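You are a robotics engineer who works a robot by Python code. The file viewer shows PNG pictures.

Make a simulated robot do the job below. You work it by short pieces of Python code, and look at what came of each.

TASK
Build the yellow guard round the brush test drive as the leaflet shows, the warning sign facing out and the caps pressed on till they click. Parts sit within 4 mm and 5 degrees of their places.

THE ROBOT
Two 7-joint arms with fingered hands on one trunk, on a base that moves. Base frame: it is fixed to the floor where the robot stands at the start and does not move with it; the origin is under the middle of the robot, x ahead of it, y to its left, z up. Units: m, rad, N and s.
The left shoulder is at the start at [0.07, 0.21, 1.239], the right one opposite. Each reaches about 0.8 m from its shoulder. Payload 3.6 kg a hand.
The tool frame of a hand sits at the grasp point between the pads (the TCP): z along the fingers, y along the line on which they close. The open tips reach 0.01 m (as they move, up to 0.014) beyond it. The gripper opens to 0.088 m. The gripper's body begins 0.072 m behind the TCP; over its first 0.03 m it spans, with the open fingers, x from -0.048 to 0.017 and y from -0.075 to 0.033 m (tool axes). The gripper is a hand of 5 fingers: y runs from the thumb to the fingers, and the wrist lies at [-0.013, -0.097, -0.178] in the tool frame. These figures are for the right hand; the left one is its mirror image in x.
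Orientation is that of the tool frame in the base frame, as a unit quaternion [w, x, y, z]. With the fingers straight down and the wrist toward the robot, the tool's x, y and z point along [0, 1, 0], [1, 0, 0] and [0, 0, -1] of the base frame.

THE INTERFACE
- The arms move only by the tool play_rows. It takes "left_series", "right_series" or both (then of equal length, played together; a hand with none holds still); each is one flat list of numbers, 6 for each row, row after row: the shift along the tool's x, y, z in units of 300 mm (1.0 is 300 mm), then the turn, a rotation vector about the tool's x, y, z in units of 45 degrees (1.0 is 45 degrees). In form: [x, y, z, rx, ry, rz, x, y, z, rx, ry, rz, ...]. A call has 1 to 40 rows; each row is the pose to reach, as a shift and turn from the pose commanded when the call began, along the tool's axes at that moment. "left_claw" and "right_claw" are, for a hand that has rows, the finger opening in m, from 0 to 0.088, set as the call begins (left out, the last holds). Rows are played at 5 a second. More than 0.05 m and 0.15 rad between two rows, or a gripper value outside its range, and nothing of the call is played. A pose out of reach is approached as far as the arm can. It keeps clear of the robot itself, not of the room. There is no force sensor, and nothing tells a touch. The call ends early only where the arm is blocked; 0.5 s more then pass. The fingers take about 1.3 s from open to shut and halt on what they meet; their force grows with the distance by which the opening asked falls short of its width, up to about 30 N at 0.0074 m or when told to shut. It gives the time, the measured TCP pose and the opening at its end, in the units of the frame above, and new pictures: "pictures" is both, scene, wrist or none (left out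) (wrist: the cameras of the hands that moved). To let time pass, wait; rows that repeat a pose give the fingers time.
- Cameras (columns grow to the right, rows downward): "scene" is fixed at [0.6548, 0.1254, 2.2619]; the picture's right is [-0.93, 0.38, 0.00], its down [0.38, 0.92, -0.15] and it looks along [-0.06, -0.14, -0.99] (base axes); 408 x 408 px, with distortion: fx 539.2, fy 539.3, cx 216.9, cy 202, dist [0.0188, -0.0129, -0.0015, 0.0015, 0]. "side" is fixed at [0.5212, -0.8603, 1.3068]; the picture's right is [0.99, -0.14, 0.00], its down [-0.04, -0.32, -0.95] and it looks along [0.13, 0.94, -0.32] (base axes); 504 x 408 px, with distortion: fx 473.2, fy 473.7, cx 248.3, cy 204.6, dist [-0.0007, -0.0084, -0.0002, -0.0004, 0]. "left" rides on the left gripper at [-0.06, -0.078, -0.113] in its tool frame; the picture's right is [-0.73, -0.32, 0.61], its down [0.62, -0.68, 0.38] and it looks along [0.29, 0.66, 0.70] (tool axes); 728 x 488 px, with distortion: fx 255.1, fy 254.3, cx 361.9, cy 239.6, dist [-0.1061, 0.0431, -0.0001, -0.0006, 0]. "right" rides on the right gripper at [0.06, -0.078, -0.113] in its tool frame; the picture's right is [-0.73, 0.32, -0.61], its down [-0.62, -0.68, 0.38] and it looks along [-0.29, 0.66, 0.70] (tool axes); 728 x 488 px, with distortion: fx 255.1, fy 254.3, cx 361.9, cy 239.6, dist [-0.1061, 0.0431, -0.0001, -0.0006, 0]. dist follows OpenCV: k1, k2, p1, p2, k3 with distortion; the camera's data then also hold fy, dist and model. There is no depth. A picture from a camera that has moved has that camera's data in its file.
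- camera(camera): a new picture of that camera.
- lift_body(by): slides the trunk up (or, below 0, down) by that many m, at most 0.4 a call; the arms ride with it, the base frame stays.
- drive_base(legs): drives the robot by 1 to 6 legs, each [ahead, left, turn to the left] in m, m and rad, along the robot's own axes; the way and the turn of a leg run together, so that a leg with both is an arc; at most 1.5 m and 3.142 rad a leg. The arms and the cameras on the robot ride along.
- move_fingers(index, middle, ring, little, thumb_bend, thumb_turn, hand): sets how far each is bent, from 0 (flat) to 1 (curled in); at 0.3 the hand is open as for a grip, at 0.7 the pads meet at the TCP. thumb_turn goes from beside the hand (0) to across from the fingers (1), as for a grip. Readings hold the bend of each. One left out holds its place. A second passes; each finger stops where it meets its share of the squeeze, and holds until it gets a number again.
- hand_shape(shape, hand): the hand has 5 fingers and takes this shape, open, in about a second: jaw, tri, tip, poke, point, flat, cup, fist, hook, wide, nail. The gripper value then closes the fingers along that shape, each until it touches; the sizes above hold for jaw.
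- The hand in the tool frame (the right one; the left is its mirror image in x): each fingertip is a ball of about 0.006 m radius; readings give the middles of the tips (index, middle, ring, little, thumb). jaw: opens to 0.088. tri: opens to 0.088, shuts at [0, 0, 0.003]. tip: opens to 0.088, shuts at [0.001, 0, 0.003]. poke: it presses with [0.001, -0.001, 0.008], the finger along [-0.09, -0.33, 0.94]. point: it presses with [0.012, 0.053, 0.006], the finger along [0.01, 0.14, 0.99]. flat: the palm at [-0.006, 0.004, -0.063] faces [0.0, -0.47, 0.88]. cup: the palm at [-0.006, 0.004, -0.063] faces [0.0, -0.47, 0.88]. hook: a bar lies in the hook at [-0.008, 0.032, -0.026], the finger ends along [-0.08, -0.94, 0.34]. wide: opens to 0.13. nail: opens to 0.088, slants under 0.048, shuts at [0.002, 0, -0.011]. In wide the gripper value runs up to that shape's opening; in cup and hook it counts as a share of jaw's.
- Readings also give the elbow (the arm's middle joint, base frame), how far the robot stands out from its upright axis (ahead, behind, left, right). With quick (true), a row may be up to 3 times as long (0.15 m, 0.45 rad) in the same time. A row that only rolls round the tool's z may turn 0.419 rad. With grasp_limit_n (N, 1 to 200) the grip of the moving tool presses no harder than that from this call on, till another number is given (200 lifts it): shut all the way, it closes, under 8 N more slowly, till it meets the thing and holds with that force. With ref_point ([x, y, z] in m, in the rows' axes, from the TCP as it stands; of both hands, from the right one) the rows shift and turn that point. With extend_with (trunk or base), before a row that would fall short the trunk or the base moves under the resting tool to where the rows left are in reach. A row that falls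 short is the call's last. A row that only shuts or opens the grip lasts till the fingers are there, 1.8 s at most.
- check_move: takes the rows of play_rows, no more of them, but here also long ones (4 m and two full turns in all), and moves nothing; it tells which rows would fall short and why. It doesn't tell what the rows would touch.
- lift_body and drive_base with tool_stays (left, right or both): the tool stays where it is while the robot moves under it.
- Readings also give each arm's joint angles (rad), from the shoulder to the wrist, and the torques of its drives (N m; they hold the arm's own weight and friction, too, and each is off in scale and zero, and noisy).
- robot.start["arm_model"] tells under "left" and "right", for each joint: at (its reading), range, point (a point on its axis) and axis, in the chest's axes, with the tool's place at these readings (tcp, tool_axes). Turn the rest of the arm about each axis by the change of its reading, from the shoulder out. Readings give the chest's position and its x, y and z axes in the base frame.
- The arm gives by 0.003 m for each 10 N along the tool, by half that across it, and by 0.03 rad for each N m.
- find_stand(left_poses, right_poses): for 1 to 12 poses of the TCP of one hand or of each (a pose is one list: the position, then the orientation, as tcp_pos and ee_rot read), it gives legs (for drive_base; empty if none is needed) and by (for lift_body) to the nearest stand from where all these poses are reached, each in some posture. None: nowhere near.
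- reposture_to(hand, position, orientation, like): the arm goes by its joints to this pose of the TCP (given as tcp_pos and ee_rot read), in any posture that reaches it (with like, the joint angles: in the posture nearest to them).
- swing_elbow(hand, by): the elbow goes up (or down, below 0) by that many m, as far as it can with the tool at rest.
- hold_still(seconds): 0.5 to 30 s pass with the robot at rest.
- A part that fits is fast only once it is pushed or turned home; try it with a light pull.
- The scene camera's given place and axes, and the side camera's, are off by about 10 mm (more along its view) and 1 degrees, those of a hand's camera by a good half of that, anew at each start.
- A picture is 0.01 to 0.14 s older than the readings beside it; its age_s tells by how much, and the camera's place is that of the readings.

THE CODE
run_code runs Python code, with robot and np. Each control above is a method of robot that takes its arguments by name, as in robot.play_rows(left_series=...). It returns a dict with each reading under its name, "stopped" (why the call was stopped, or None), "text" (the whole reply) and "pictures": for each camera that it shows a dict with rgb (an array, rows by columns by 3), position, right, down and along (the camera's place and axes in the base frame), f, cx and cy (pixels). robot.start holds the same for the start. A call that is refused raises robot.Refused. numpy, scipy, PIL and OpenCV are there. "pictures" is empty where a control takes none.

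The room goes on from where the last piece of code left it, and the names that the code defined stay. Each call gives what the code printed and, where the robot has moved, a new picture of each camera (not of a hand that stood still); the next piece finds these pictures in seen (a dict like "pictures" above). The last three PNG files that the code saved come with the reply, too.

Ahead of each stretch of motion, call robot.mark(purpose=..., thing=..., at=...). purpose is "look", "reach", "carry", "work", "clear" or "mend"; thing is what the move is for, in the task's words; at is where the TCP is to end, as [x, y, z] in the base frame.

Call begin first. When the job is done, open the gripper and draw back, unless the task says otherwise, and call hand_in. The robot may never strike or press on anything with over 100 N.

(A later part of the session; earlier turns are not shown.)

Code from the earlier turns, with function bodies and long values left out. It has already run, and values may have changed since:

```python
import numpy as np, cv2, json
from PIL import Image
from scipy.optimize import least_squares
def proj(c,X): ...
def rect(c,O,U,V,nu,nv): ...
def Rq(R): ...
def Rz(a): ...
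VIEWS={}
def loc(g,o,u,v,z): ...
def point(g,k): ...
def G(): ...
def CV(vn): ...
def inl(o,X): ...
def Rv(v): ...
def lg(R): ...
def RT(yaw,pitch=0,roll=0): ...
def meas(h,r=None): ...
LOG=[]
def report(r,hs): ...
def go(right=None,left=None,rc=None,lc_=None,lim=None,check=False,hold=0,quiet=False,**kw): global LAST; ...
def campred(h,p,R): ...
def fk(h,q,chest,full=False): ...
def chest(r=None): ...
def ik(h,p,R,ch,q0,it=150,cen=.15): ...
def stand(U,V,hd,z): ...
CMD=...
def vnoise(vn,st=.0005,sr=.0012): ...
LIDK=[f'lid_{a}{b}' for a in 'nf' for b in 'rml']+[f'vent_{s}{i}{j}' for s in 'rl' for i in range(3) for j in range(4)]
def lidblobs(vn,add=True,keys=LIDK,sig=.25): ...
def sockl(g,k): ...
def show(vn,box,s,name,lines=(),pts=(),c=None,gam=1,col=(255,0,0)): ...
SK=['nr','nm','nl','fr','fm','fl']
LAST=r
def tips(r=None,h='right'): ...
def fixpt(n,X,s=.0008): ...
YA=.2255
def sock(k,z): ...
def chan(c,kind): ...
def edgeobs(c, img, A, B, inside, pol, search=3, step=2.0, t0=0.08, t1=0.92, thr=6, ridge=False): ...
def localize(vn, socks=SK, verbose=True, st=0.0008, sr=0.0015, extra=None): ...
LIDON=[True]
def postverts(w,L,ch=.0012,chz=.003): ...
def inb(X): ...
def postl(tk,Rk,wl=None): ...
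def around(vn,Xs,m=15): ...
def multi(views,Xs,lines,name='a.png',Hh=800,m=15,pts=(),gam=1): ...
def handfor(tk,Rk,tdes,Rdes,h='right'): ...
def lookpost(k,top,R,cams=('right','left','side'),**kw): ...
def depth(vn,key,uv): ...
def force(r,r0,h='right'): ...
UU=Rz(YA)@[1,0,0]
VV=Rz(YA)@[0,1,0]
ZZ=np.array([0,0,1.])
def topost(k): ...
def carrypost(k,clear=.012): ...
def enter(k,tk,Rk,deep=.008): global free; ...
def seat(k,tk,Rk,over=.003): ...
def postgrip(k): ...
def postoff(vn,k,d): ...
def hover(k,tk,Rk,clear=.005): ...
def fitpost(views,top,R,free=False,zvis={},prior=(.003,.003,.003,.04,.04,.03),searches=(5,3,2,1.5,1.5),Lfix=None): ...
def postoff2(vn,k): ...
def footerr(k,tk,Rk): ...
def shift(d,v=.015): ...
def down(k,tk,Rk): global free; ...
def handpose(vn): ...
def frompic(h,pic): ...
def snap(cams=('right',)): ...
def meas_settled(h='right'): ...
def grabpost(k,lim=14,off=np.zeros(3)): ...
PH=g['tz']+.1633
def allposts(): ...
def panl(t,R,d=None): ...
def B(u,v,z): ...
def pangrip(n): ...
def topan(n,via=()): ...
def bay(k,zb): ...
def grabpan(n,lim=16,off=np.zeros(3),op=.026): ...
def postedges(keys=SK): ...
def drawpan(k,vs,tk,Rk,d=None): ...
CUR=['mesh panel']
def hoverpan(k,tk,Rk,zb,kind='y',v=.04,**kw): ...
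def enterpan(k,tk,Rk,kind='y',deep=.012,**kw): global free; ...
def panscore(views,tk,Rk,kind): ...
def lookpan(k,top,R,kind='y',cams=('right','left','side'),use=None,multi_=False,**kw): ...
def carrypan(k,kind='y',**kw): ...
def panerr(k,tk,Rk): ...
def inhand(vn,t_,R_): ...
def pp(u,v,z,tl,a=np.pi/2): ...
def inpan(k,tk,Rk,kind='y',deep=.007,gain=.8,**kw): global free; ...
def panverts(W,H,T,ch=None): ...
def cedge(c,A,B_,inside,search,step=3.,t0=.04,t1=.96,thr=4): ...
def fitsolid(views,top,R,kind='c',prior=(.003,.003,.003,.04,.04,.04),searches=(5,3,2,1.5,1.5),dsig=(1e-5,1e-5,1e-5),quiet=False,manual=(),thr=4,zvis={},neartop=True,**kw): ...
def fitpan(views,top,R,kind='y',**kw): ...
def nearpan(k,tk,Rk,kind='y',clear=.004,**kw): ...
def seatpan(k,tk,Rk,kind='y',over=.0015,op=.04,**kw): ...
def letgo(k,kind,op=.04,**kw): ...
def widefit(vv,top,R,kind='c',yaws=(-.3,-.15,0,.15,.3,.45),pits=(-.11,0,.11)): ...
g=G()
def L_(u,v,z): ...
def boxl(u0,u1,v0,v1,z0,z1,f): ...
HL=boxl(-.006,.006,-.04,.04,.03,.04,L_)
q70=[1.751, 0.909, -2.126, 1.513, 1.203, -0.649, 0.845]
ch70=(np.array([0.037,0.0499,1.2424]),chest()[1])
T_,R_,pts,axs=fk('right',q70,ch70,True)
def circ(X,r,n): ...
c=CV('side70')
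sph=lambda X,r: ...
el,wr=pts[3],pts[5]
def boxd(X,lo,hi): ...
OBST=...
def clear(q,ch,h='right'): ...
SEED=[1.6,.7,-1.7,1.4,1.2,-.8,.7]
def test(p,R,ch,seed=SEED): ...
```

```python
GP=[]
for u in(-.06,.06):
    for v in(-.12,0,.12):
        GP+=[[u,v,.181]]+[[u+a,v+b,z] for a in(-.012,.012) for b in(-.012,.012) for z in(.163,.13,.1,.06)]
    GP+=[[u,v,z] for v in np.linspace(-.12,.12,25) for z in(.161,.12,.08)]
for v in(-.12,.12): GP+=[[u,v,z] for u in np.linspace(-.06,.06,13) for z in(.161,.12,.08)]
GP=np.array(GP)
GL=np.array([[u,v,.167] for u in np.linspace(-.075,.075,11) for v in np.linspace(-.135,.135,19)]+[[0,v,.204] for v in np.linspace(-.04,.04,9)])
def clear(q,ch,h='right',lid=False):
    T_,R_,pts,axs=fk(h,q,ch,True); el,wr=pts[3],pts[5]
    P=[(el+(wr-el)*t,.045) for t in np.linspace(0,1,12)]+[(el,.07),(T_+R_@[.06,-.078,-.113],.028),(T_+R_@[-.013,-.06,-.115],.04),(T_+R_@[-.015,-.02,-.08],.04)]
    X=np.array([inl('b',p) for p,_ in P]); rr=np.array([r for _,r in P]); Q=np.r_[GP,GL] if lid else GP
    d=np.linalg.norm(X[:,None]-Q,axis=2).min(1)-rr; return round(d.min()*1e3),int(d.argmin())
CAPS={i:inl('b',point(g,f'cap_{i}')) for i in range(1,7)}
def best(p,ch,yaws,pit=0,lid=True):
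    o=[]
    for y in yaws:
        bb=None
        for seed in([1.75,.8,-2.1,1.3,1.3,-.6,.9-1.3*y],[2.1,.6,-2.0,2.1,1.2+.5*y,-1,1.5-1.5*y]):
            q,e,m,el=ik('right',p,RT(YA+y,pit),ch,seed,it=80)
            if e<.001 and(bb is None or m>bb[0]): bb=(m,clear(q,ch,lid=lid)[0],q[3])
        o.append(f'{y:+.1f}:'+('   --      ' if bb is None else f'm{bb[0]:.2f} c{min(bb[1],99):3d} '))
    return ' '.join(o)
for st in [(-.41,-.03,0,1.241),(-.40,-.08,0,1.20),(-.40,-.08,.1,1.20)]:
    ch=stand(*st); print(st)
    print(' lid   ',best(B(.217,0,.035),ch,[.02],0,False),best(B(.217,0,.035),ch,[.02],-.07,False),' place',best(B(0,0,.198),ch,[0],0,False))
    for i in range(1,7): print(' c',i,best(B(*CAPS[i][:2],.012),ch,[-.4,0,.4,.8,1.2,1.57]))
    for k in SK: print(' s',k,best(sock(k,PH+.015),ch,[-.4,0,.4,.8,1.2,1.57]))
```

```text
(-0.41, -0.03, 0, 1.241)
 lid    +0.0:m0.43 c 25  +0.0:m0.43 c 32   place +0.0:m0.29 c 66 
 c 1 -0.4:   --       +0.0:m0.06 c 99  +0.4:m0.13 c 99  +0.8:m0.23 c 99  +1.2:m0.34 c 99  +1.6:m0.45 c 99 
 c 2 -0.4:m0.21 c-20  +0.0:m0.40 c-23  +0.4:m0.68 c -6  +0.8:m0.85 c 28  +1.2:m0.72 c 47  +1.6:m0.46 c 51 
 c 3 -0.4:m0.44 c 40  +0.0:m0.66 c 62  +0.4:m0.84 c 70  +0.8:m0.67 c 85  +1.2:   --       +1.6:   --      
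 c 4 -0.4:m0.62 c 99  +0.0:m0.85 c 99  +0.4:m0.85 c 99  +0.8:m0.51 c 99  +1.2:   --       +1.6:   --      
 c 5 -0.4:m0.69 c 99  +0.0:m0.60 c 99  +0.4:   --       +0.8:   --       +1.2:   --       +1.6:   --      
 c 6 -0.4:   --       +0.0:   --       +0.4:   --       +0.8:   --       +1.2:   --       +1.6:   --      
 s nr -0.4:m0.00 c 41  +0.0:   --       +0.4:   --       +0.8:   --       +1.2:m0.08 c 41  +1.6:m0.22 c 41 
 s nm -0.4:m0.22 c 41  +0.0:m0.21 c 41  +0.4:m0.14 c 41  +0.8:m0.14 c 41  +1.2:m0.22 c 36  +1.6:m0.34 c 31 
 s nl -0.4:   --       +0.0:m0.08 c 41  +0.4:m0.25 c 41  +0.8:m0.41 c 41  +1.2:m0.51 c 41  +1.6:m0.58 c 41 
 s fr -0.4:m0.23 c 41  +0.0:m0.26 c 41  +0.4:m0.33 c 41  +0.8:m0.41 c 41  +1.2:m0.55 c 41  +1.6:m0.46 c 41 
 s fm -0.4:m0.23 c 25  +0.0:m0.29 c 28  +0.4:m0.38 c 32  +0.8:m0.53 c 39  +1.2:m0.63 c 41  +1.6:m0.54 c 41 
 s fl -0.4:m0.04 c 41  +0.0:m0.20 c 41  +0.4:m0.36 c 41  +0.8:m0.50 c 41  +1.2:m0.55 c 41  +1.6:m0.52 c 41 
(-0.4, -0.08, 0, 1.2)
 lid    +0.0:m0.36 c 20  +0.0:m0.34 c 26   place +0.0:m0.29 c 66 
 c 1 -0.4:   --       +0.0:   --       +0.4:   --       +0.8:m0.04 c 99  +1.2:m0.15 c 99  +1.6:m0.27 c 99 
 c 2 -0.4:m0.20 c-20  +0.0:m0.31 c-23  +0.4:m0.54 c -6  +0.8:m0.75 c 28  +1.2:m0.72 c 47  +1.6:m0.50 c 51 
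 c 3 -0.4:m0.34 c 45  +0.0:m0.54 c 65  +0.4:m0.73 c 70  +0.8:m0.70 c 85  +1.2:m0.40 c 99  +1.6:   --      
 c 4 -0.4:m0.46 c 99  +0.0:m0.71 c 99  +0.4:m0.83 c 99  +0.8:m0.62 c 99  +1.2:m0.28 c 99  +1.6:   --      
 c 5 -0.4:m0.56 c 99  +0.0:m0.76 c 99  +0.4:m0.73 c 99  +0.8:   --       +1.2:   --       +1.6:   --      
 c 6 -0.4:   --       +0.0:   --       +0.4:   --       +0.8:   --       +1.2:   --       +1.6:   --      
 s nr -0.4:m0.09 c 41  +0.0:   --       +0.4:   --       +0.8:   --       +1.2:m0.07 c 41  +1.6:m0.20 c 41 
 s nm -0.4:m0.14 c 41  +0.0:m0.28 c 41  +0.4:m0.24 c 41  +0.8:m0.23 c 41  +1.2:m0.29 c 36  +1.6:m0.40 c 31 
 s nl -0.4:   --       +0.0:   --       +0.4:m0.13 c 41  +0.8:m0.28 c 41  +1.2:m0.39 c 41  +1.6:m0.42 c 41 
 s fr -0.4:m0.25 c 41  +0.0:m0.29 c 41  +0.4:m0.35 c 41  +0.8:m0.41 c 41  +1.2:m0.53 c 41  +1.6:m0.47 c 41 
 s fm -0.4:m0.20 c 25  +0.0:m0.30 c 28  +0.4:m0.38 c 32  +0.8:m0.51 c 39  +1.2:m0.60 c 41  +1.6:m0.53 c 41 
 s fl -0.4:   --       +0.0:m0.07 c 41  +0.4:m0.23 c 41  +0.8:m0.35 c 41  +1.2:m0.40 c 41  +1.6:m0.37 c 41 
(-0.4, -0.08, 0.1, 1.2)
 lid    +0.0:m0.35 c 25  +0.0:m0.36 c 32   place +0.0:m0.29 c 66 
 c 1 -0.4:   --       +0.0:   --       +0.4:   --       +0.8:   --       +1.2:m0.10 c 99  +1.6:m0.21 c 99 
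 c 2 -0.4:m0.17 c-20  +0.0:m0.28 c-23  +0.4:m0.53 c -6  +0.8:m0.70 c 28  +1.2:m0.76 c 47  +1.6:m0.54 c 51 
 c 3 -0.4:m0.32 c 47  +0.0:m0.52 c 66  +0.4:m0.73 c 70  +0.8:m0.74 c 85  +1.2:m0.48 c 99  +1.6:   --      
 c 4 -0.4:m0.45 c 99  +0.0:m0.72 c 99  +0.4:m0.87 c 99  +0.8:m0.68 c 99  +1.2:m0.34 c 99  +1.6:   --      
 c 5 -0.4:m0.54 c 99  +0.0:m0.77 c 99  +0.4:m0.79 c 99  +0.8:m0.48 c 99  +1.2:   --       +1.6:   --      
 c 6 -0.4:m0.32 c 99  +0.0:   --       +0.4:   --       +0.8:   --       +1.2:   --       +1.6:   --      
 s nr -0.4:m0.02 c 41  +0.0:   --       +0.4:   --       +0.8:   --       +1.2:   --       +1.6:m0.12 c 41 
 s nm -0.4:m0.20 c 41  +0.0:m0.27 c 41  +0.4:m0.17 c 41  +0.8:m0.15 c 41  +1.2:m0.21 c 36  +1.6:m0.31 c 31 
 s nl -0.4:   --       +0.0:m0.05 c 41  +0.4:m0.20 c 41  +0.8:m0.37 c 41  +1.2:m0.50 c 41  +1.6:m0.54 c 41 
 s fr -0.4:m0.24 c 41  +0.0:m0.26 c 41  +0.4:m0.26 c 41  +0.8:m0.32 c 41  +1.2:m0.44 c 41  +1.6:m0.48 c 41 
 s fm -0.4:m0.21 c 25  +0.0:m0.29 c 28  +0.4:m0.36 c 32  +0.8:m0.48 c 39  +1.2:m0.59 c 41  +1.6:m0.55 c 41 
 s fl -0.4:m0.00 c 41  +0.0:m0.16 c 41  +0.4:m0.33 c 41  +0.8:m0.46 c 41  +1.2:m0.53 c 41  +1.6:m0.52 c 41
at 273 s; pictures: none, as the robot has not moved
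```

```python
pl,Rl=meas('left')
for st in [(-.486,.058,-.03,1.241),(-.43,0,0,1.241),(-.42,-.02,0,1.241),(-.41,-.10,.2,1.17),(-.41,-.12,.15,1.17)]:
    ch=stand(*st); print(st,'left',[np.round(x,2) for x in ik('left',pl,Rl,ch,LAST['left_joint angles'])[:3]])
    print(' lid   ',best(B(.217,0,.035),ch,[.02],0,False),best(B(.217,0,.035),ch,[.02],-.07,False),' place',best(B(0,0,.198),ch,[0],0,False))
    if st[0]<-.45: continue
    for i in (range(1,7) if st[2]==0 else (5,6)): print(' c',i,best(B(*CAPS[i][:2],.012),ch,[-.4,0,.4,.8,1.2,1.57]))
    for k in (SK if st[2]==0 else SK[3:]): print(' s',k,best(sock(k,PH+.015),ch,[-.4,0,.4,.8,1.2,1.57]))
```

```text
(-0.486, 0.058, -0.03, 1.241) left [array([ 1.27,  1.65, -1.4 ,  2.23,  1.78, -0.54, -0.32]), np.float64(0.0), np.float64(0.28)]
 lid    +0.0:m0.41 c 15  +0.0:m0.24 c 20   place +0.0:m0.30 c 66 
(-0.43, 0, 0, 1.241) left [array([ 1.43,  1.86, -1.57,  2.25,  2.09, -0.61, -0.72]), np.float64(0.0), np.float64(0.27)]
 lid    +0.0:m0.48 c 23  +0.0:m0.48 c 34   place +0.0:m0.29 c 66 
 c 1 -0.4:m0.08 c 62  +0.0:m0.13 c 99  +0.4:m0.21 c 99  +0.8:m0.32 c 99  +1.2:m0.45 c 99  +1.6:m0.56 c 99 
 c 2 -0.4:m0.25 c-20  +0.0:m0.48 c-23  +0.4:m0.76 c -6  +0.8:m0.87 c 28  +1.2:m0.65 c 47  +1.6:m0.38 c 51 
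 c 3 -0.4:m0.51 c 33  +0.0:m0.73 c 57  +0.4:m0.73 c 70  +0.8:   --       +1.2:   --       +1.6:   --      
 c 4 -0.4:m0.70 c 99  +0.0:m0.88 c 99  +0.4:m0.71 c 99  +0.8:   --       +1.2:   --       +1.6:   --      
 c 5 -0.4:   --       +0.0:   --       +0.4:   --       +0.8:   --       +1.2:   --       +1.6:   --      
 c 6 -0.4:   --       +0.0:   --       +0.4:   --       +0.8:   --       +1.2:   --       +1.6:   --      
 s nr -0.4:m0.00 c 41  +0.0:   --       +0.4:   --       +0.8:m0.02 c 41  +1.2:m0.15 c 41  +1.6:m0.29 c 41 
 s nm -0.4:m0.24 c 41  +0.0:m0.17 c 41  +0.4:m0.12 c 41  +0.8:m0.14 c 41  +1.2:m0.24 c 36  +1.6:m0.37 c 31 
 s nl -0.4:m0.03 c 41  +0.0:m0.18 c 41  +0.4:m0.32 c 41  +0.8:m0.43 c 41  +1.2:m0.49 c 41  +1.6:m0.61 c 41 
 s fr -0.4:m0.22 c 41  +0.0:m0.27 c 41  +0.4:m0.39 c 41  +0.8:m0.49 c 41  +1.2:m0.57 c 41  +1.6:m0.41 c 41 
 s fm -0.4:m0.24 c 25  +0.0:m0.30 c 28  +0.4:m0.40 c 32  +0.8:m0.55 c 39  +1.2:m0.62 c 41  +1.6:m0.50 c 41 
 s fl -0.4:m0.12 c 41  +0.0:m0.26 c 41  +0.4:m0.38 c 41  +0.8:m0.52 c 41  +1.2:m0.61 c 41  +1.6:m0.52 c 41 
(-0.42, -0.02, 0, 1.241) left [array([ 1.5 ,  1.91, -1.63,  2.22,  2.16, -0.68, -0.82]), np.float64(0.0), np.float64(0.3)]
 lid    +0.0:m0.45 c 24  +0.0:m0.45 c 33   place +0.0:m0.29 c 66 
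 c 1 -0.4:   --       +0.0:m0.09 c 99  +0.4:m0.16 c 99  +0.8:m0.27 c 99  +1.2:m0.39 c 99  +1.6:m0.50 c 99 
 c 2 -0.4:m0.22 c-20  +0.0:m0.43 c-23  +0.4:m0.71 c -6  +0.8:m0.86 c 28  +1.2:m0.69 c 47  +1.6:m0.43 c 51 
 c 3 -0.4:m0.47 c 37  +0.0:m0.69 c 60  +0.4:m0.83 c 70  +0.8:m0.51 c 85  +1.2:   --       +1.6:   --      
 c 4 -0.4:m0.65 c 99  +0.0:m0.86 c 99  +0.4:m0.81 c 99  +0.8:m0.42 c 99  +1.2:   --       +1.6:   --      
 c 5 -0.4:m0.53 c 99  +0.0:m0.36 c 99  +0.4:   --       +0.8:   --       +1.2:   --       +1.6:   --      
 c 6 -0.4:   --       +0.0:   --       +0.4:   --       +0.8:   --       +1.2:   --       +1.6:   --      
 s nr -0.4:m0.01 c 41  +0.0:   --       +0.4:   --       +0.8:   --       +1.2:m0.12 c 41  +1.6:m0.25 c 41 
 s nm -0.4:m0.23 c 41  +0.0:m0.20 c 41  +0.4:m0.14 c 41  +0.8:m0.15 c 41  +1.2:m0.24 c 36  +1.6:m0.36 c 31 
 s nl -0.4:   --       +0.0:m0.12 c 41  +0.4:m0.29 c 41  +0.8:m0.42 c 41  +1.2:m0.51 c 41  +1.6:m0.60 c 41 
 s fr -0.4:m0.22 c 41  +0.0:m0.27 c 41  +0.4:m0.36 c 41  +0.8:m0.45 c 41  +1.2:m0.58 c 41  +1.6:m0.44 c 41 
 s fm -0.4:m0.23 c 25  +0.0:m0.30 c 28  +0.4:m0.39 c 32  +0.8:m0.54 c 39  +1.2:m0.62 c 41  +1.6:m0.52 c 41 
 s fl -0.4:m0.07 c 41  +0.0:m0.24 c 41  +0.4:m0.37 c 41  +0.8:m0.51 c 41  +1.2:m0.57 c 41  +1.6:m0.53 c 41 
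(-0.41, -0.1, 0.2, 1.17) left [array([ 1.47,  1.62, -1.34,  1.9 ,  2.29, -0.99, -0.87]), np.float64(0.0), np.float64(0.42)]
 lid    +0.0:m0.33 c 25  +0.0:m0.34 c 33   place +0.0:m0.28 c 66 
 c 5 -0.4:m0.47 c 99  +0.0:m0.70 c 99  +0.4:m0.77 c 99  +0.8:m0.54 c 99  +1.2:   --       +1.6:   --      
 c 6 -0.4:m0.60 c 99  +0.0:m0.62 c 99  +0.4:   --       +0.8:   --       +1.2:   --       +1.6:   --      
 s fr -0.4:m0.22 c 41  +0.0:m0.24 c 41  +0.4:m0.25 c 41  +0.8:m0.30 c 41  +1.2:m0.42 c 41  +1.6:m0.45 c 41 
 s fm -0.4:m0.20 c 25  +0.0:m0.28 c 28  +0.4:m0.35 c 32  +0.8:m0.45 c 39  +1.2:m0.55 c 41  +1.6:m0.52 c 41 
 s fl -0.4:m0.05 c 41  +0.0:m0.21 c 41  +0.4:m0.33 c 41  +0.8:m0.45 c 41  +1.2:m0.55 c 41  +1.6:m0.51 c 41 
(-0.41, -0.12, 0.15, 1.17) left [array([ 1.49,  1.71, -1.37,  1.85,  2.34, -1.04, -0.95]), np.float64(0.0), np.float64(0.37)]
 lid    +0.0:m0.33 c 21  +0.0:m0.33 c 27   place +0.0:m0.28 c 66 
 c 5 -0.4:m0.45 c 99  +0.0:m0.67 c 99  +0.4:m0.76 c 99  +0.8:m0.54 c 99  +1.2:   --       +1.6:   --      
 c 6 -0.4:m0.59 c 99  +0.0:m0.55 c 99  +0.4:   --       +0.8:   --       +1.2:   --       +1.6:   --      
 s fr -0.4:m0.23 c 41  +0.0:m0.27 c 41  +0.4:m0.32 c 41  +0.8:m0.37 c 41  +1.2:m0.49 c 41  +1.6:m0.46 c 41 
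 s fm -0.4:m0.18 c 25  +0.0:m0.28 c 28  +0.4:m0.36 c 32  +0.8:m0.47 c 39  +1.2:m0.56 c 41  +1.6:m0.52 c 41 
 s fl -0.4:   --       +0.0:m0.11 c 41  +0.4:m0.28 c 41  +0.8:m0.41 c 41  +1.2:m0.47 c 41  +1.6:m0.45 c 41
at 273 s; pictures: none, as the robot has not moved
```

```python
CUR[0]='lid'; RL=RT(g['la']); pgl=L_(0,0,.037)
robot.mark(purpose='reach',thing='lid',at=pgl.tolist())
p0,R_=CMD['right']
w=[(np.r_[p0[:2],1.09],R_,.12,.04),(B(.160,.060,.25),RL,.2)]
r=go(right=w,check=True)
if 'every row is in reach' in r['text']:
    r=go(right=w)
    r=robot.drive_base(legs=[[.058,-.056,0]],tool_stays='left'); LAST=r; CMD={h:meas(h) for h in('left','right')}
    print(r['stopped'],r['robot x, y, heading'],inl('b',chest()[0]),inb(CMD['right'][0]),CMD['left'][0],r['right_joint angles'],r['left_joint angles'],inb(r['right_elbow']))
    vs=snap(('right','left','side','scene'))
    for vn in vs[:2]: localize(vn,socks=[],extra=postedges(),st=.002,sr=.004)
```

```text
12 rows every row is in reach
right fingertips at the last pose, as now bent (base frame): [[0.688, 0.211, 1.098], [0.691, 0.197, 1.099], [0.664, 0.176, 1.148], [0.665, 0.167, 1.154], [0.638, 0.191, 1.1]]
right pos [0.6659 0.1972 1.1012] err mm [ 1.2 -0.2 -0.4] rot err mrad [-1.9  4.   1.6] gap 0.0404 q [1.902, 0.105, -1.997, 1.19, 1.436, -1.012, 1.145] tq [14.81, 0.13, 3.89, -2.08, -0.4, 0.28, 0.15]
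t 275.9 stopped None chest [0.0365, 0.0529, 1.242]
None [0.1013, 0.0062, 0.19] [-0.43    0.0005  0.3898] [217.4   2.8 247.5] [0.4005 0.4035 1.0701] [1.901, 0.103, -1.998, 1.189, 1.435, -1.011, 1.147] [1.585, 1.941, -1.689, 2.272, 2.056, -0.667, -0.709] [ -72.1 -228.7  478. ]
views ['right101', 'left101', 'side101', 'scene101']
right101 edges 0 other 56 med px 0.04 corr [-1.8 -0.4 -0.4 -0.5 -1.8  1.4]
left101 edges 0 other 65 med px 0.13 corr [ 0.1  0.5 -0.7 -0.6 -1.5  1.5]
at 278 s; pictures: scene, right, side
```

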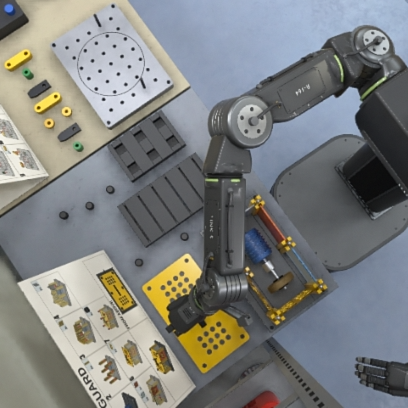

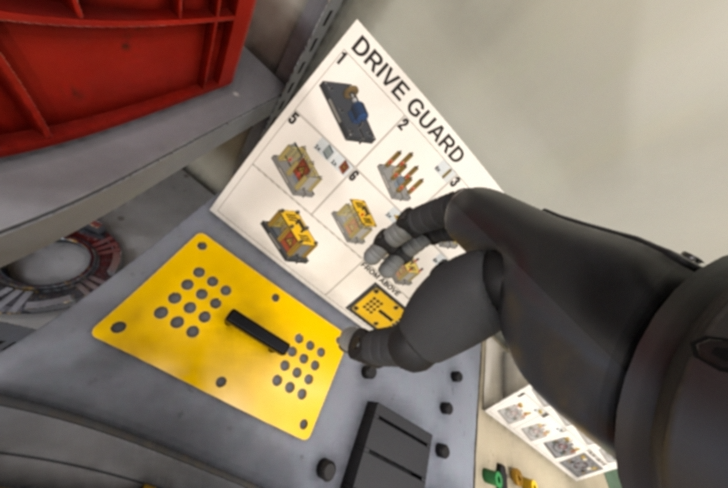

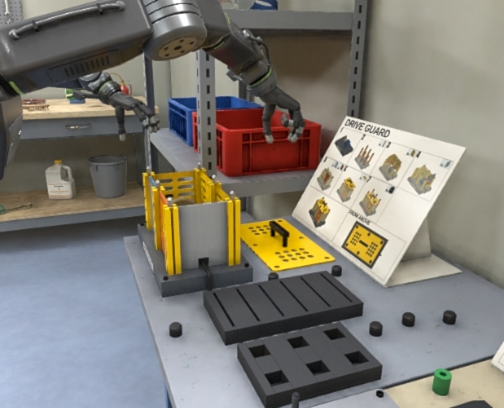

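```python
pgl=L_(.0015,0,.0365)
r=go(right=[(pgl+ZZ*.12,RL,.14,.03),(pgl+ZZ*.045,RL,.1)])
print('elbow',inb(r['right_elbow']),clear(r['right_joint angles'],chest()))
q,e,m,el=ik('right',pgl,RL,chest(),r['right_joint angles'],cen=0); print('at grip',clear(q,chest()),inb(el))
vs=snap(('right',)); localize(vs[0],socks=[],extra=None); hp,hR=handpose(vs[0]); print('true-meas',np.round(Rz(-YA)@(hp-VIEWS[vs[0]]['p'])*1e3,1),'true-cmd',np.round(Rz(-YA)@(hp-CMD['right'][0])*1e3,1))
show(vs[0],(150,150,470,420),4,'a.png',lines=HL)
```

```text
right pos [0.7329 0.1554 0.9348] err mm [-0.4 -0.7  1.7] rot err mrad [-3.2  2.5  1.6] gap 0.0404 q [1.574, 0.045, -2.07, 1.079, 1.127, -0.845, 1.323] tq [15.14, -0.36, 3.8, -1.17, -0.4, 0.21, 0.15]
t 280.7 stopped None chest [0.1043, 0.0072, 1.2423]
elbow [ -61.7 -211.   377.1] (51, 14)
at grip (24, 10) [ -64.2 -195.1  345.1]
views ['right102']
right102 edges 0 other 42 med px 0.04 corr [-1.   0.  -0.1 -0.5 -0.7  1.2]
true-meas [-0.5  0.8 -0.7] true-cmd [-1.1  2.1  0.4]
at 281 s; pictures: scene, right, side, a.png
```

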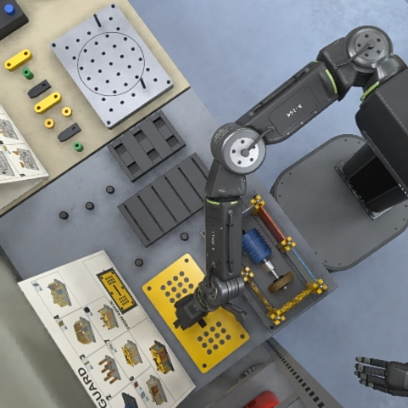

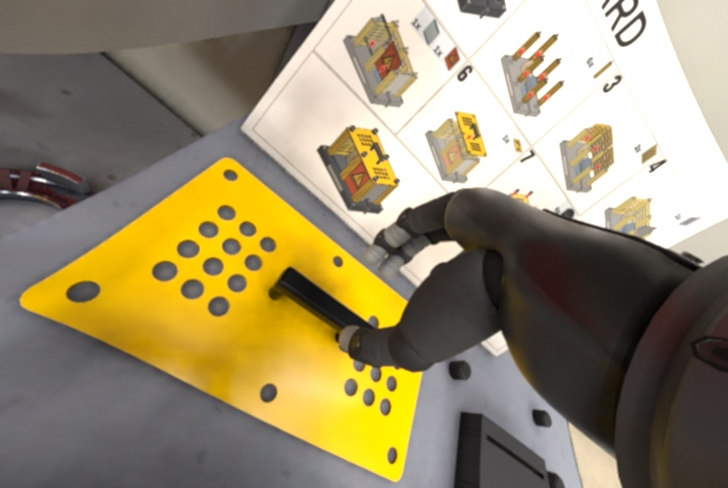

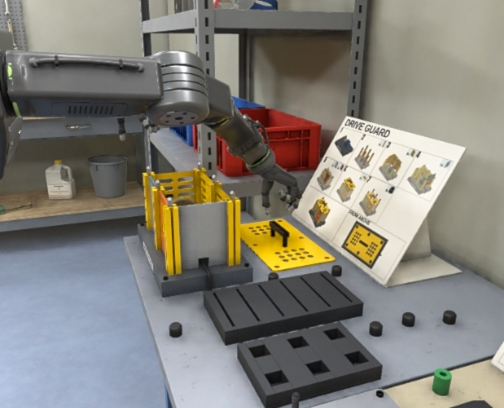

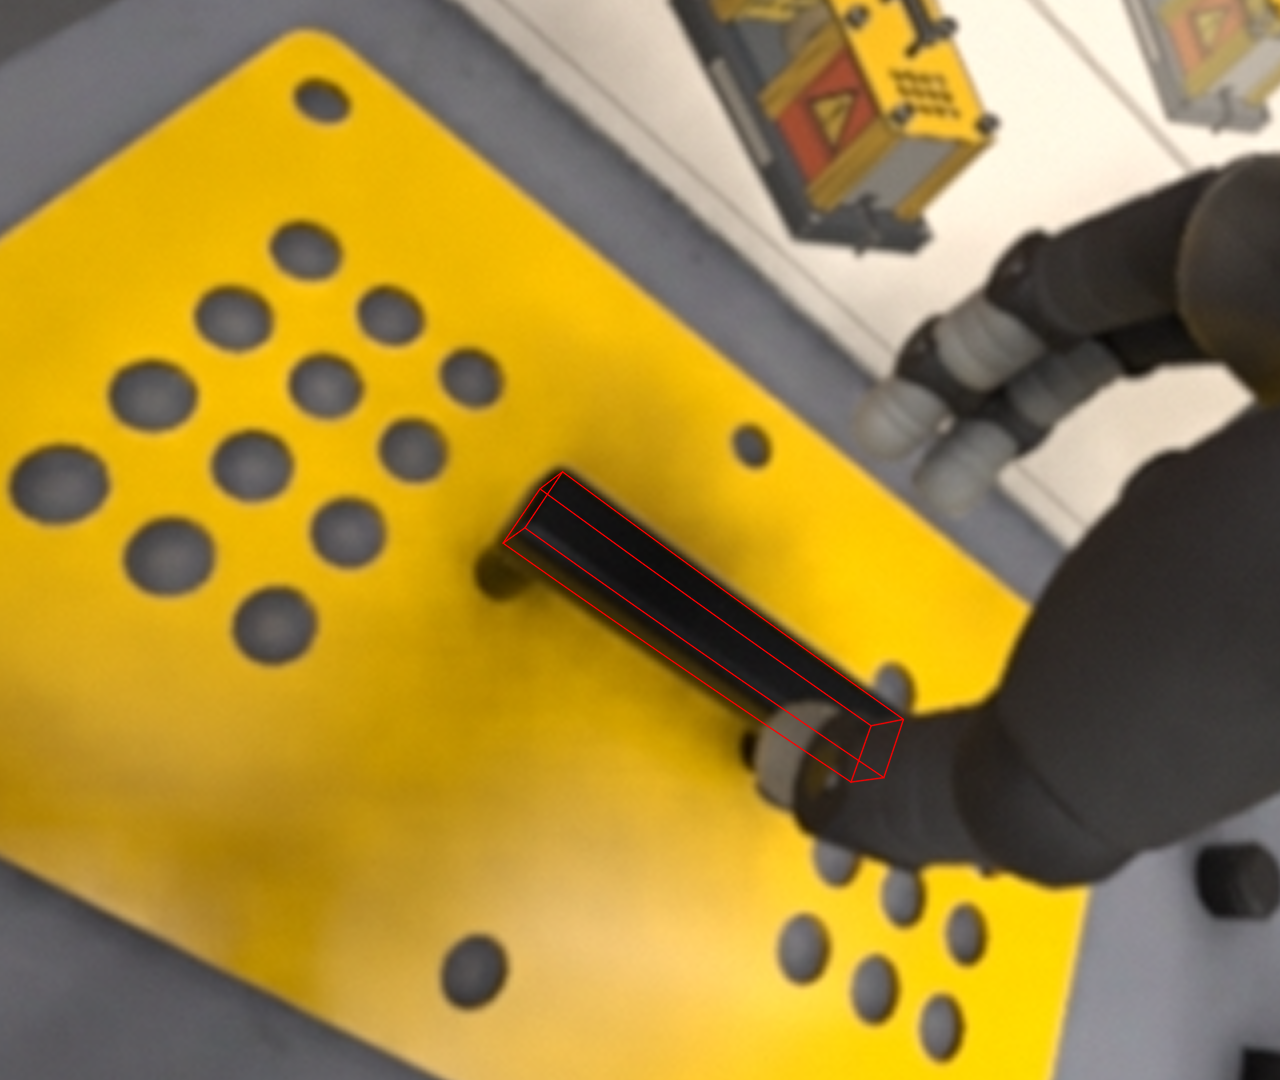

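```python
pc=pgl-(UU*-.0008+VV*.0015)
r=go(right=[(pc+ZZ*.03,RL,.04,.008),(pc,RL,.05)],rc=.032)
print('elbow',inb(r['right_elbow']),clear(r['right_joint angles'],chest()))
vs=snap(('right',)); localize(vs[0],socks=[],extra=None); hp,hR=handpose(vs[0]); e=hp-pgl; print('true-target',np.round(Rz(-YA)@e*1e3,1))
show(vs[0],(230,190,450,420),4,'a.png',lines=HL)
if np.abs(e).max()<.002:
    r=go(right=[(pc,RL,.02)],rc=0.,lim=200); print(r['right_fingertips'])
    vs=snap(('right','side')); a=show(vs[0],(230,190,450,420),4,None,gam=.7); b=show(vs[1],(200,130,390,360),4,None); Image.fromarray(np.hstack([a,b])).save('c.png')
```

```text
right pos [0.7349 0.1549 0.8901] err mm [0.5 0.1 2. ] rot err mrad [-3.2  2.5  1.6] gap 0.0301 q [1.468, 0.009, -2.08, 0.969, 1.073, -0.787, 1.319] tq [15.11, -0.91, 3.47, -1.23, -0.37, 0.23, 0.15]
t 282.3 stopped None chest [0.1043, 0.0072, 1.2423]
elbow [ -63.6 -201.9  345.9] (26, 10)
views ['right103']
right103 not localized
true-target [ 0.3 -2.   0.1]
right pos [0.7351 0.155  0.8903] err mm [0.7 0.2 2.2] rot err mrad [-3.2  2.5  1.6] gap 0.0094 q [1.468, 0.009, -2.082, 0.969, 1.072, -0.787, 1.321] tq [14.94, -0.96, 3.45, -0.99, -0.27, 0.16, 0.11]
t 283.7 stopped None chest [0.1044, 0.0073, 1.2423]
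[[0.0088, 0.0078, 0.0043], [-0.0092, 0.0075, 0.0032], [-0.0217, -0.0063, -0.0482], [-0.0313, -0.0074, -0.0513], [-0.0006, -0.0151, 0.0024]]
views ['right104', 'side104']
at 284 s; pictures: scene, right, side, a.png, c.png
```

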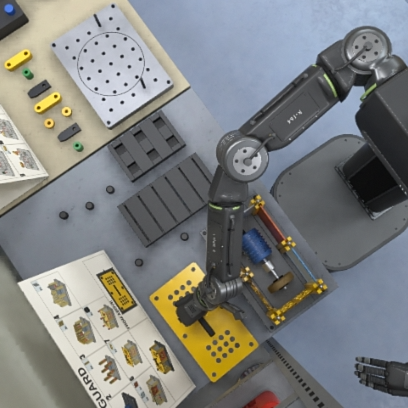

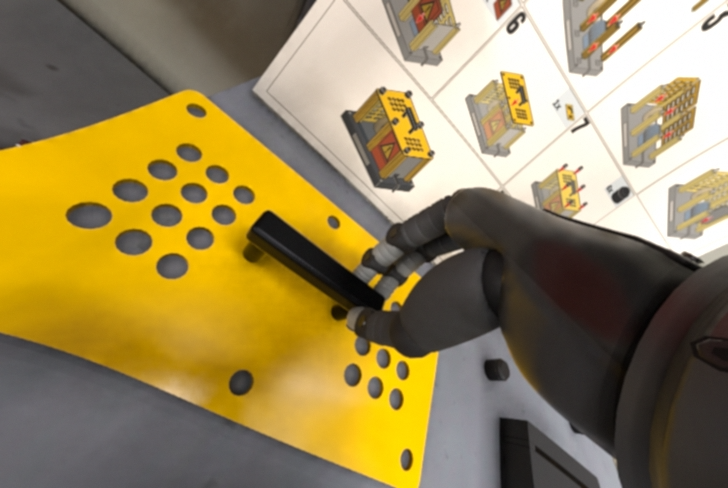

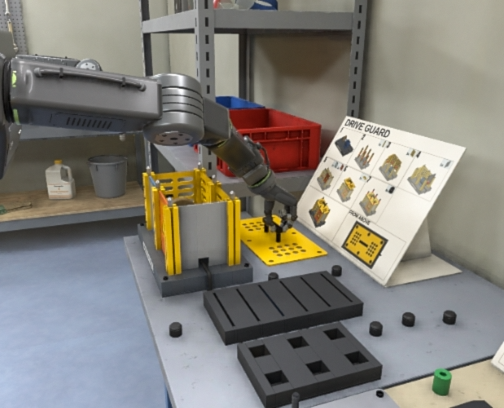

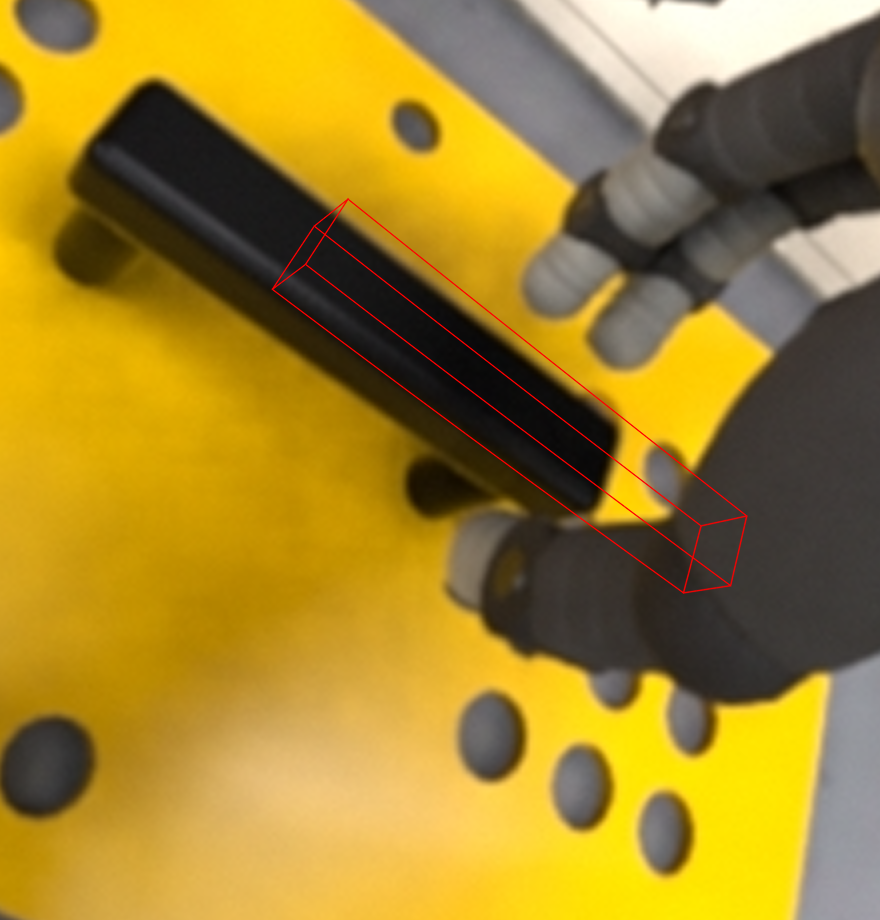

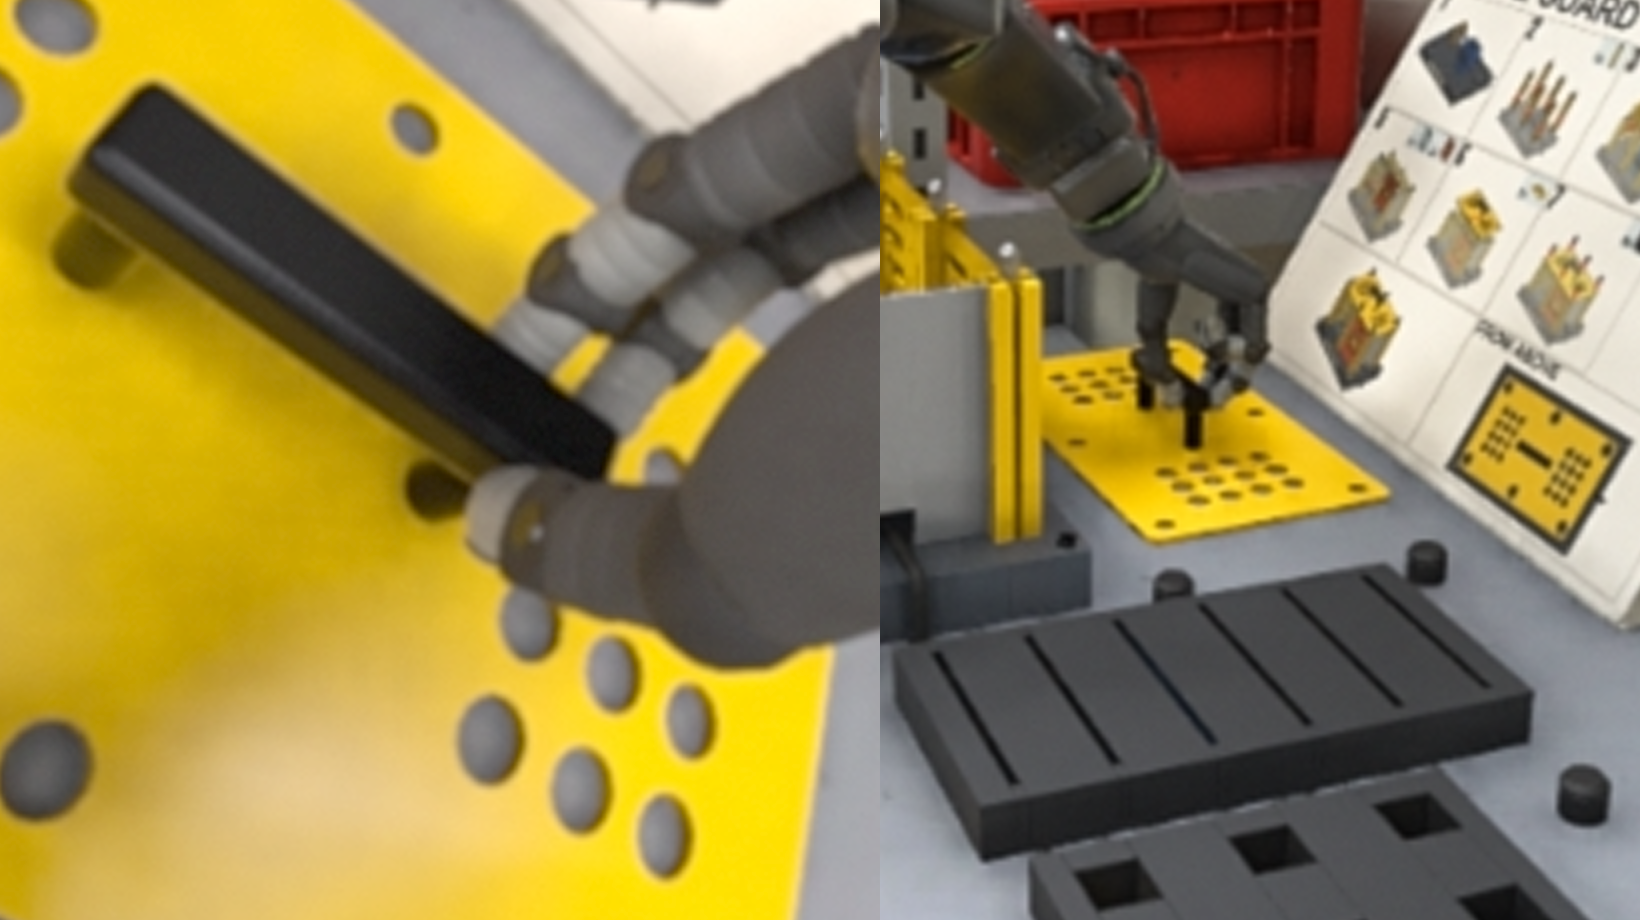

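```python
LIDON[0]=False
LP={k:np.r_[inl('l',point(g,k))[:2],0] for k in LIDK}
def lidobs(vn,t,R,maxd=.007,keys=LIDK):
    c=CV(vn); out=[]; H,W=c['rgb'].shape[:2]; n=81; h=.0115
    yy,xx=np.mgrid[:n,:n]; rad=np.hypot(xx-40,yy-40)*2*h/80; ex,ey=R[:,0],R[:,1]
    for k in keys:
        X=t+R@LP[k]; X0=X.copy(); ok=True
        for it in range(4):
            if (X-c['position'])@c['along']<=0: ok=False;break
            uv=proj(c,X)[0]
            if not(6<uv[0]<W-6 and 6<uv[1]<H-6): ok=False;break
            im=rect(c,X-h*ex-h*ey,2*h*ex,2*h*ey,n,n).astype(float)
            y=(im[...,0]+im[...,1])/2-im[...,2]; hi=np.median(y[(rad>.009)&(rad<.011)]); lo=np.percentile(y[rad<.004],20)
            if hi<70 or hi-lo<45: ok=False;break
            w=np.clip((hi-y)/(hi-lo)*2-.6,0,1)*(rad<.0095)
            X=X+((w*(xx-40)).sum()*ex+(w*(yy-40)).sum()*ey)/w.sum()*2*h/80
        if ok:
            d=2*np.sqrt(w.sum()/np.pi)*2*h/80
            if .008<d<.0145 and np.linalg.norm(X-X0)<maxd and np.percentile(y[(rad>.009)&(rad<.0105)],3)>.5*hi: out.append((k,proj(c,X)[0]))
    return out
def solvelid(obs,t,R,prior=(.02,.02,.02,.2,.2,.2)):
    CC={vn:CV(vn) for vn in obs}
    def res(x,raw=False):
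        Rk=Rv(x[3:])@R; o={vn:(proj(CC[vn],np.array([t+x[:3]+Rk@LP[k] for k,_ in ob]))-np.array([u for _,u in ob])).ravel() for vn,ob in obs.items() if ob}
        if raw: return o
        e=np.concatenate(list(o.values()))/.35; return np.r_[e/(1+(e/2)**2)**.4,x/np.array(prior)]
    s=least_squares(res,np.zeros(6),x_scale=[1e-3]*3+[1e-2]*3); x=s.x
    return t+x[:3],Rv(x[3:])@R,{vn:(len(e)//2,round(float(np.median(np.abs(e))),2)) for vn,e in res(x,True).items()}
def fitlid(views,t,R,prior=(.02,.02,.02,.2,.2,.2),n=3):
    for it in range(n): t,R,st=solvelid({vn:lidobs(vn,t,R) for vn in views},t,R,prior)
    print('lid',st,'centre',inb(t),'tilt (U,V,z) mrad',np.round(Rz(-YA)@lg(R@Rz(-YA))*1e3,1)); return t,R
def lidl(t,R):
    L=[[t+R@[u,v,0] for u,v in((-.075,-.135),(.075,-.135),(.075,.135),(-.075,.135),(-.075,-.135))]]
    L+=[[t+R@(LP[k]+.0052*np.array([np.cos(a),np.sin(a),0])) for a in np.linspace(0,2*np.pi,13)] for k in LIDK[:6]]
    return L+boxl(-.006,.006,-.04,.04,.0273,.0373,lambda u,v,z:t+R@[u,v,z])
tl0,Rl0=loc(g,'l',0,0,g['lz']),Rz(g['la']); print('old',inb(tl0))
FLAT=(.1,.1,1e-4,1e-4,1e-4,.5)
tl,Rl_,st=solvelid({'right104':[('lid_nm',(240.5,382)),('lid_nr',(406,459)),('lid_fl',(196,109)),('lid_fm',(334,221))]},tl0,Rl0,FLAT); print(st,inb(tl))
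tl,Rl_=fitlid(['right104'],tl,Rl_,FLAT)
fitlid(['right103'],tl,Rl_,FLAT); fitlid(['right104','side104'],tl,Rl_)
show('right104',(0,50,480,488),3,'a.png',lines=lidl(tl,Rl_))
print('hand in lid frame',np.round(Rl_.T@(handpose('right104')[0]-tl)*1e3,1))
print([ (r_['clock'],r_['right_joint torques']) for r_ in LOG[-3:]])
```

```text
old [216.2   4.3   2.7]
{'right104': (4, 0.25)} [211.9  32.1   2.7]
lid {'right104': (20, 0.06)} centre [211.9  32.    2.5] tilt (U,V,z) mrad [-0.   0.  44.5]
lid {'right103': (19, 0.05)} centre [212.1  32.1   2.4] tilt (U,V,z) mrad [-0.  -0.  45.6]
lid {'right104': (20, 0.08), 'side104': (20, 0.36)} centre [211.9  32.2   2.6] tilt (U,V,z) mrad [-5.2 -4.6 42.8]
hand in lid frame [  4.9 -29.8  34.3]
[(280.7, [15.14, -0.36, 3.8, -1.17, -0.4, 0.21, 0.15]), (282.3, [15.11, -0.91, 3.47, -1.23, -0.37, 0.23, 0.15]), (283.7, [14.94, -0.96, 3.45, -0.99, -0.27, 0.16, 0.11])]
at 284 s; pictures: a.png
```

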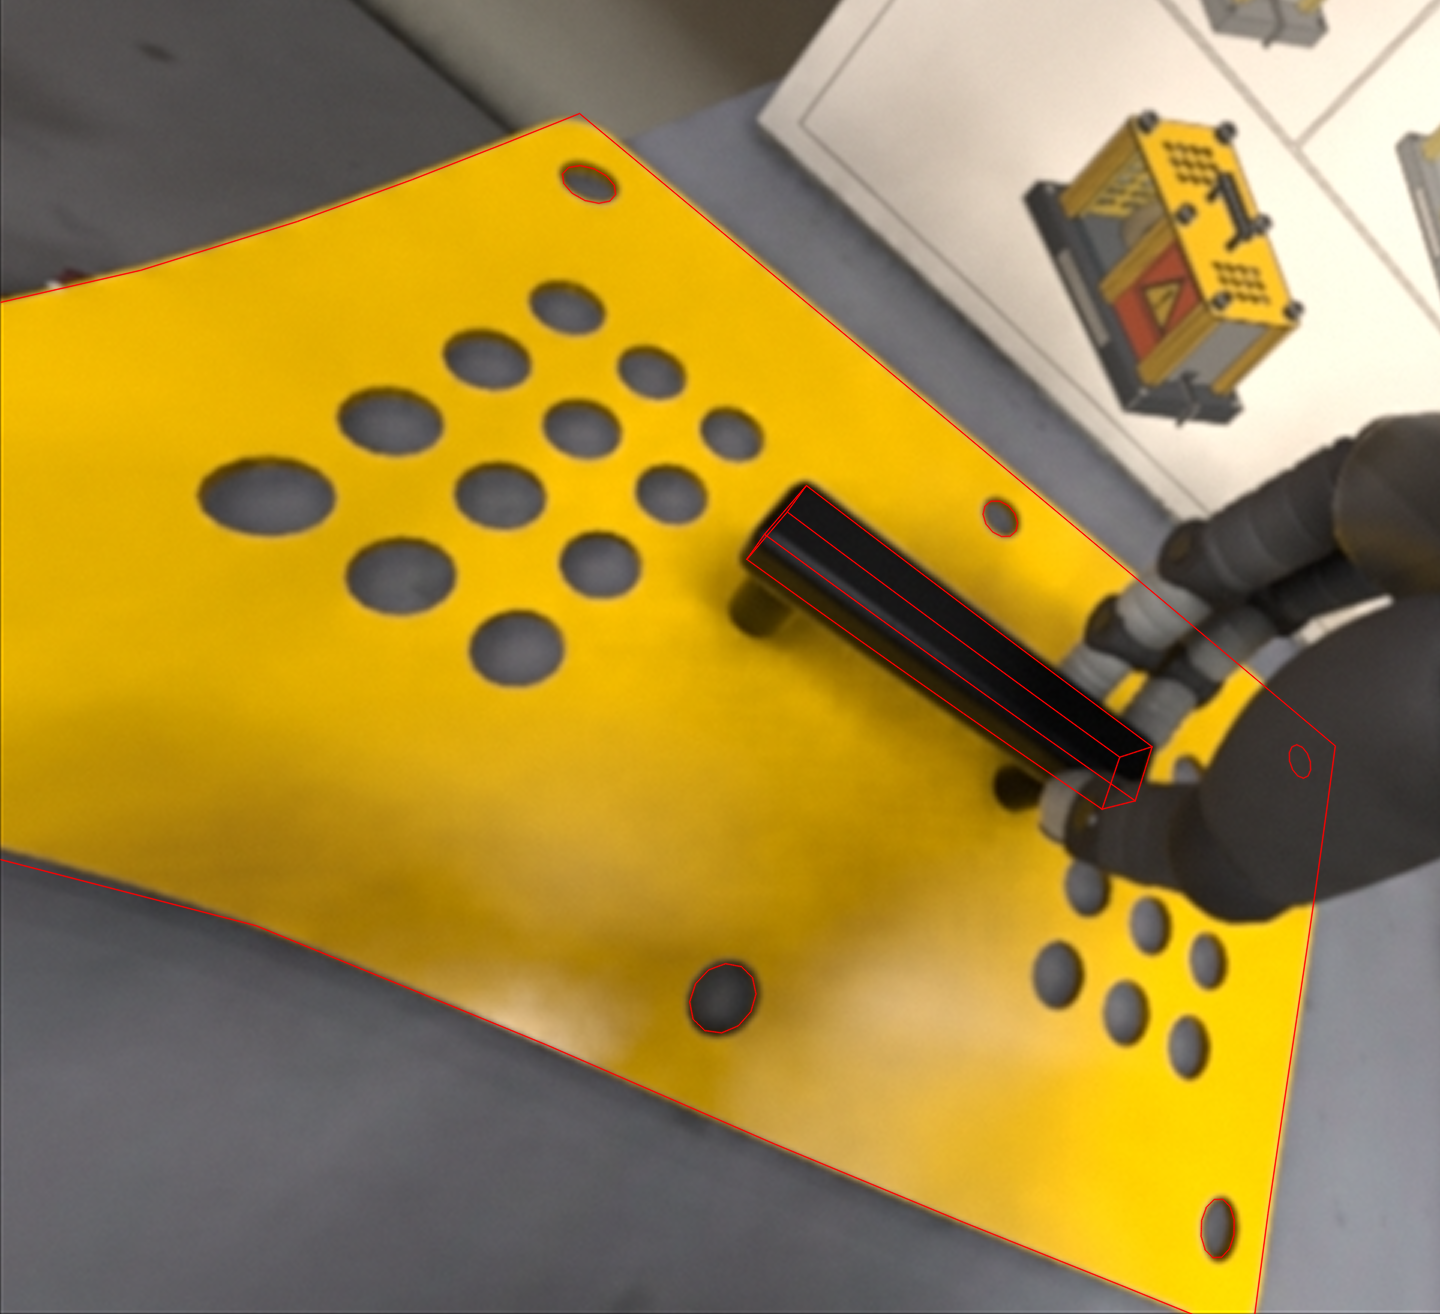

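```python
RL=RT(lg(Rl_)[2]); pgl=tl+Rl_@[.0025,0,.0338]
q,e,m,el=ik('right',pgl,RL,chest(),LAST['right_joint angles'],cen=0); print('at grip',clear(q,chest()),inb(el),q)
robot.mark(purpose='mend',thing='lid',at=pgl.tolist())
p,R=CMD['right']; r=go(right=[(p,R,.02)],rc=.034)
r=go(right=[(pgl,RL,.05)]); print('elbow',inb(r['right_elbow']),clear(r['right_joint angles'],chest()))
vs=snap(('right',)); tl,Rl_=fitlid(vs,tl,Rl_,FLAT); hp,hR=handpose(vs[0]); print('hand in lid frame',np.round(Rl_.T@(hp-tl)*1e3,1))
show(vs[0],(150,150,470,420),4,'a.png',lines=lidl(tl,Rl_))
```

```text
at grip (16, 10) [ -67.1 -174.4  338. ] [ 1.4409 -0.0699 -2.0712  0.8849  1.0921 -0.7852  1.2856]
right pos [0.735  0.155  0.8902] err mm [0.6 0.2 2.1] rot err mrad [-3.2  2.5  1.6] gap 0.0332 q [1.468, 0.009, -2.08, 0.969, 1.073, -0.787, 1.319] tq [15.63, -0.51, 3.59, -1.03, -0.29, 0.16, 0.11]
t 285.1 stopped None chest [0.1042, 0.0072, 1.2423]
right pos [0.7233 0.1826 0.889 ] err mm [-0.7  0.2  1.1] rot err mrad [ 0.8  4.4 -6.2] gap 0.0335 q [1.408, -0.044, -1.974, 0.906, 1.014, -0.838, 1.269] tq [14.94, -0.76, 3.72, -0.56, -0.33, 0.12, 0.15]
t 286.4 stopped None chest [0.1028, 0.0067, 1.2408]
elbow [ -68.4 -184.8  331.4] (14, 10)
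views ['right105']
lid {'right105': (18, 0.14)} centre [211.9  32.7   3. ] tilt (U,V,z) mrad [-0.  0. 46.]
hand in lid frame [ 1.9  0.4 34.4]
at 286 s; pictures: scene, right, side, a.png
```

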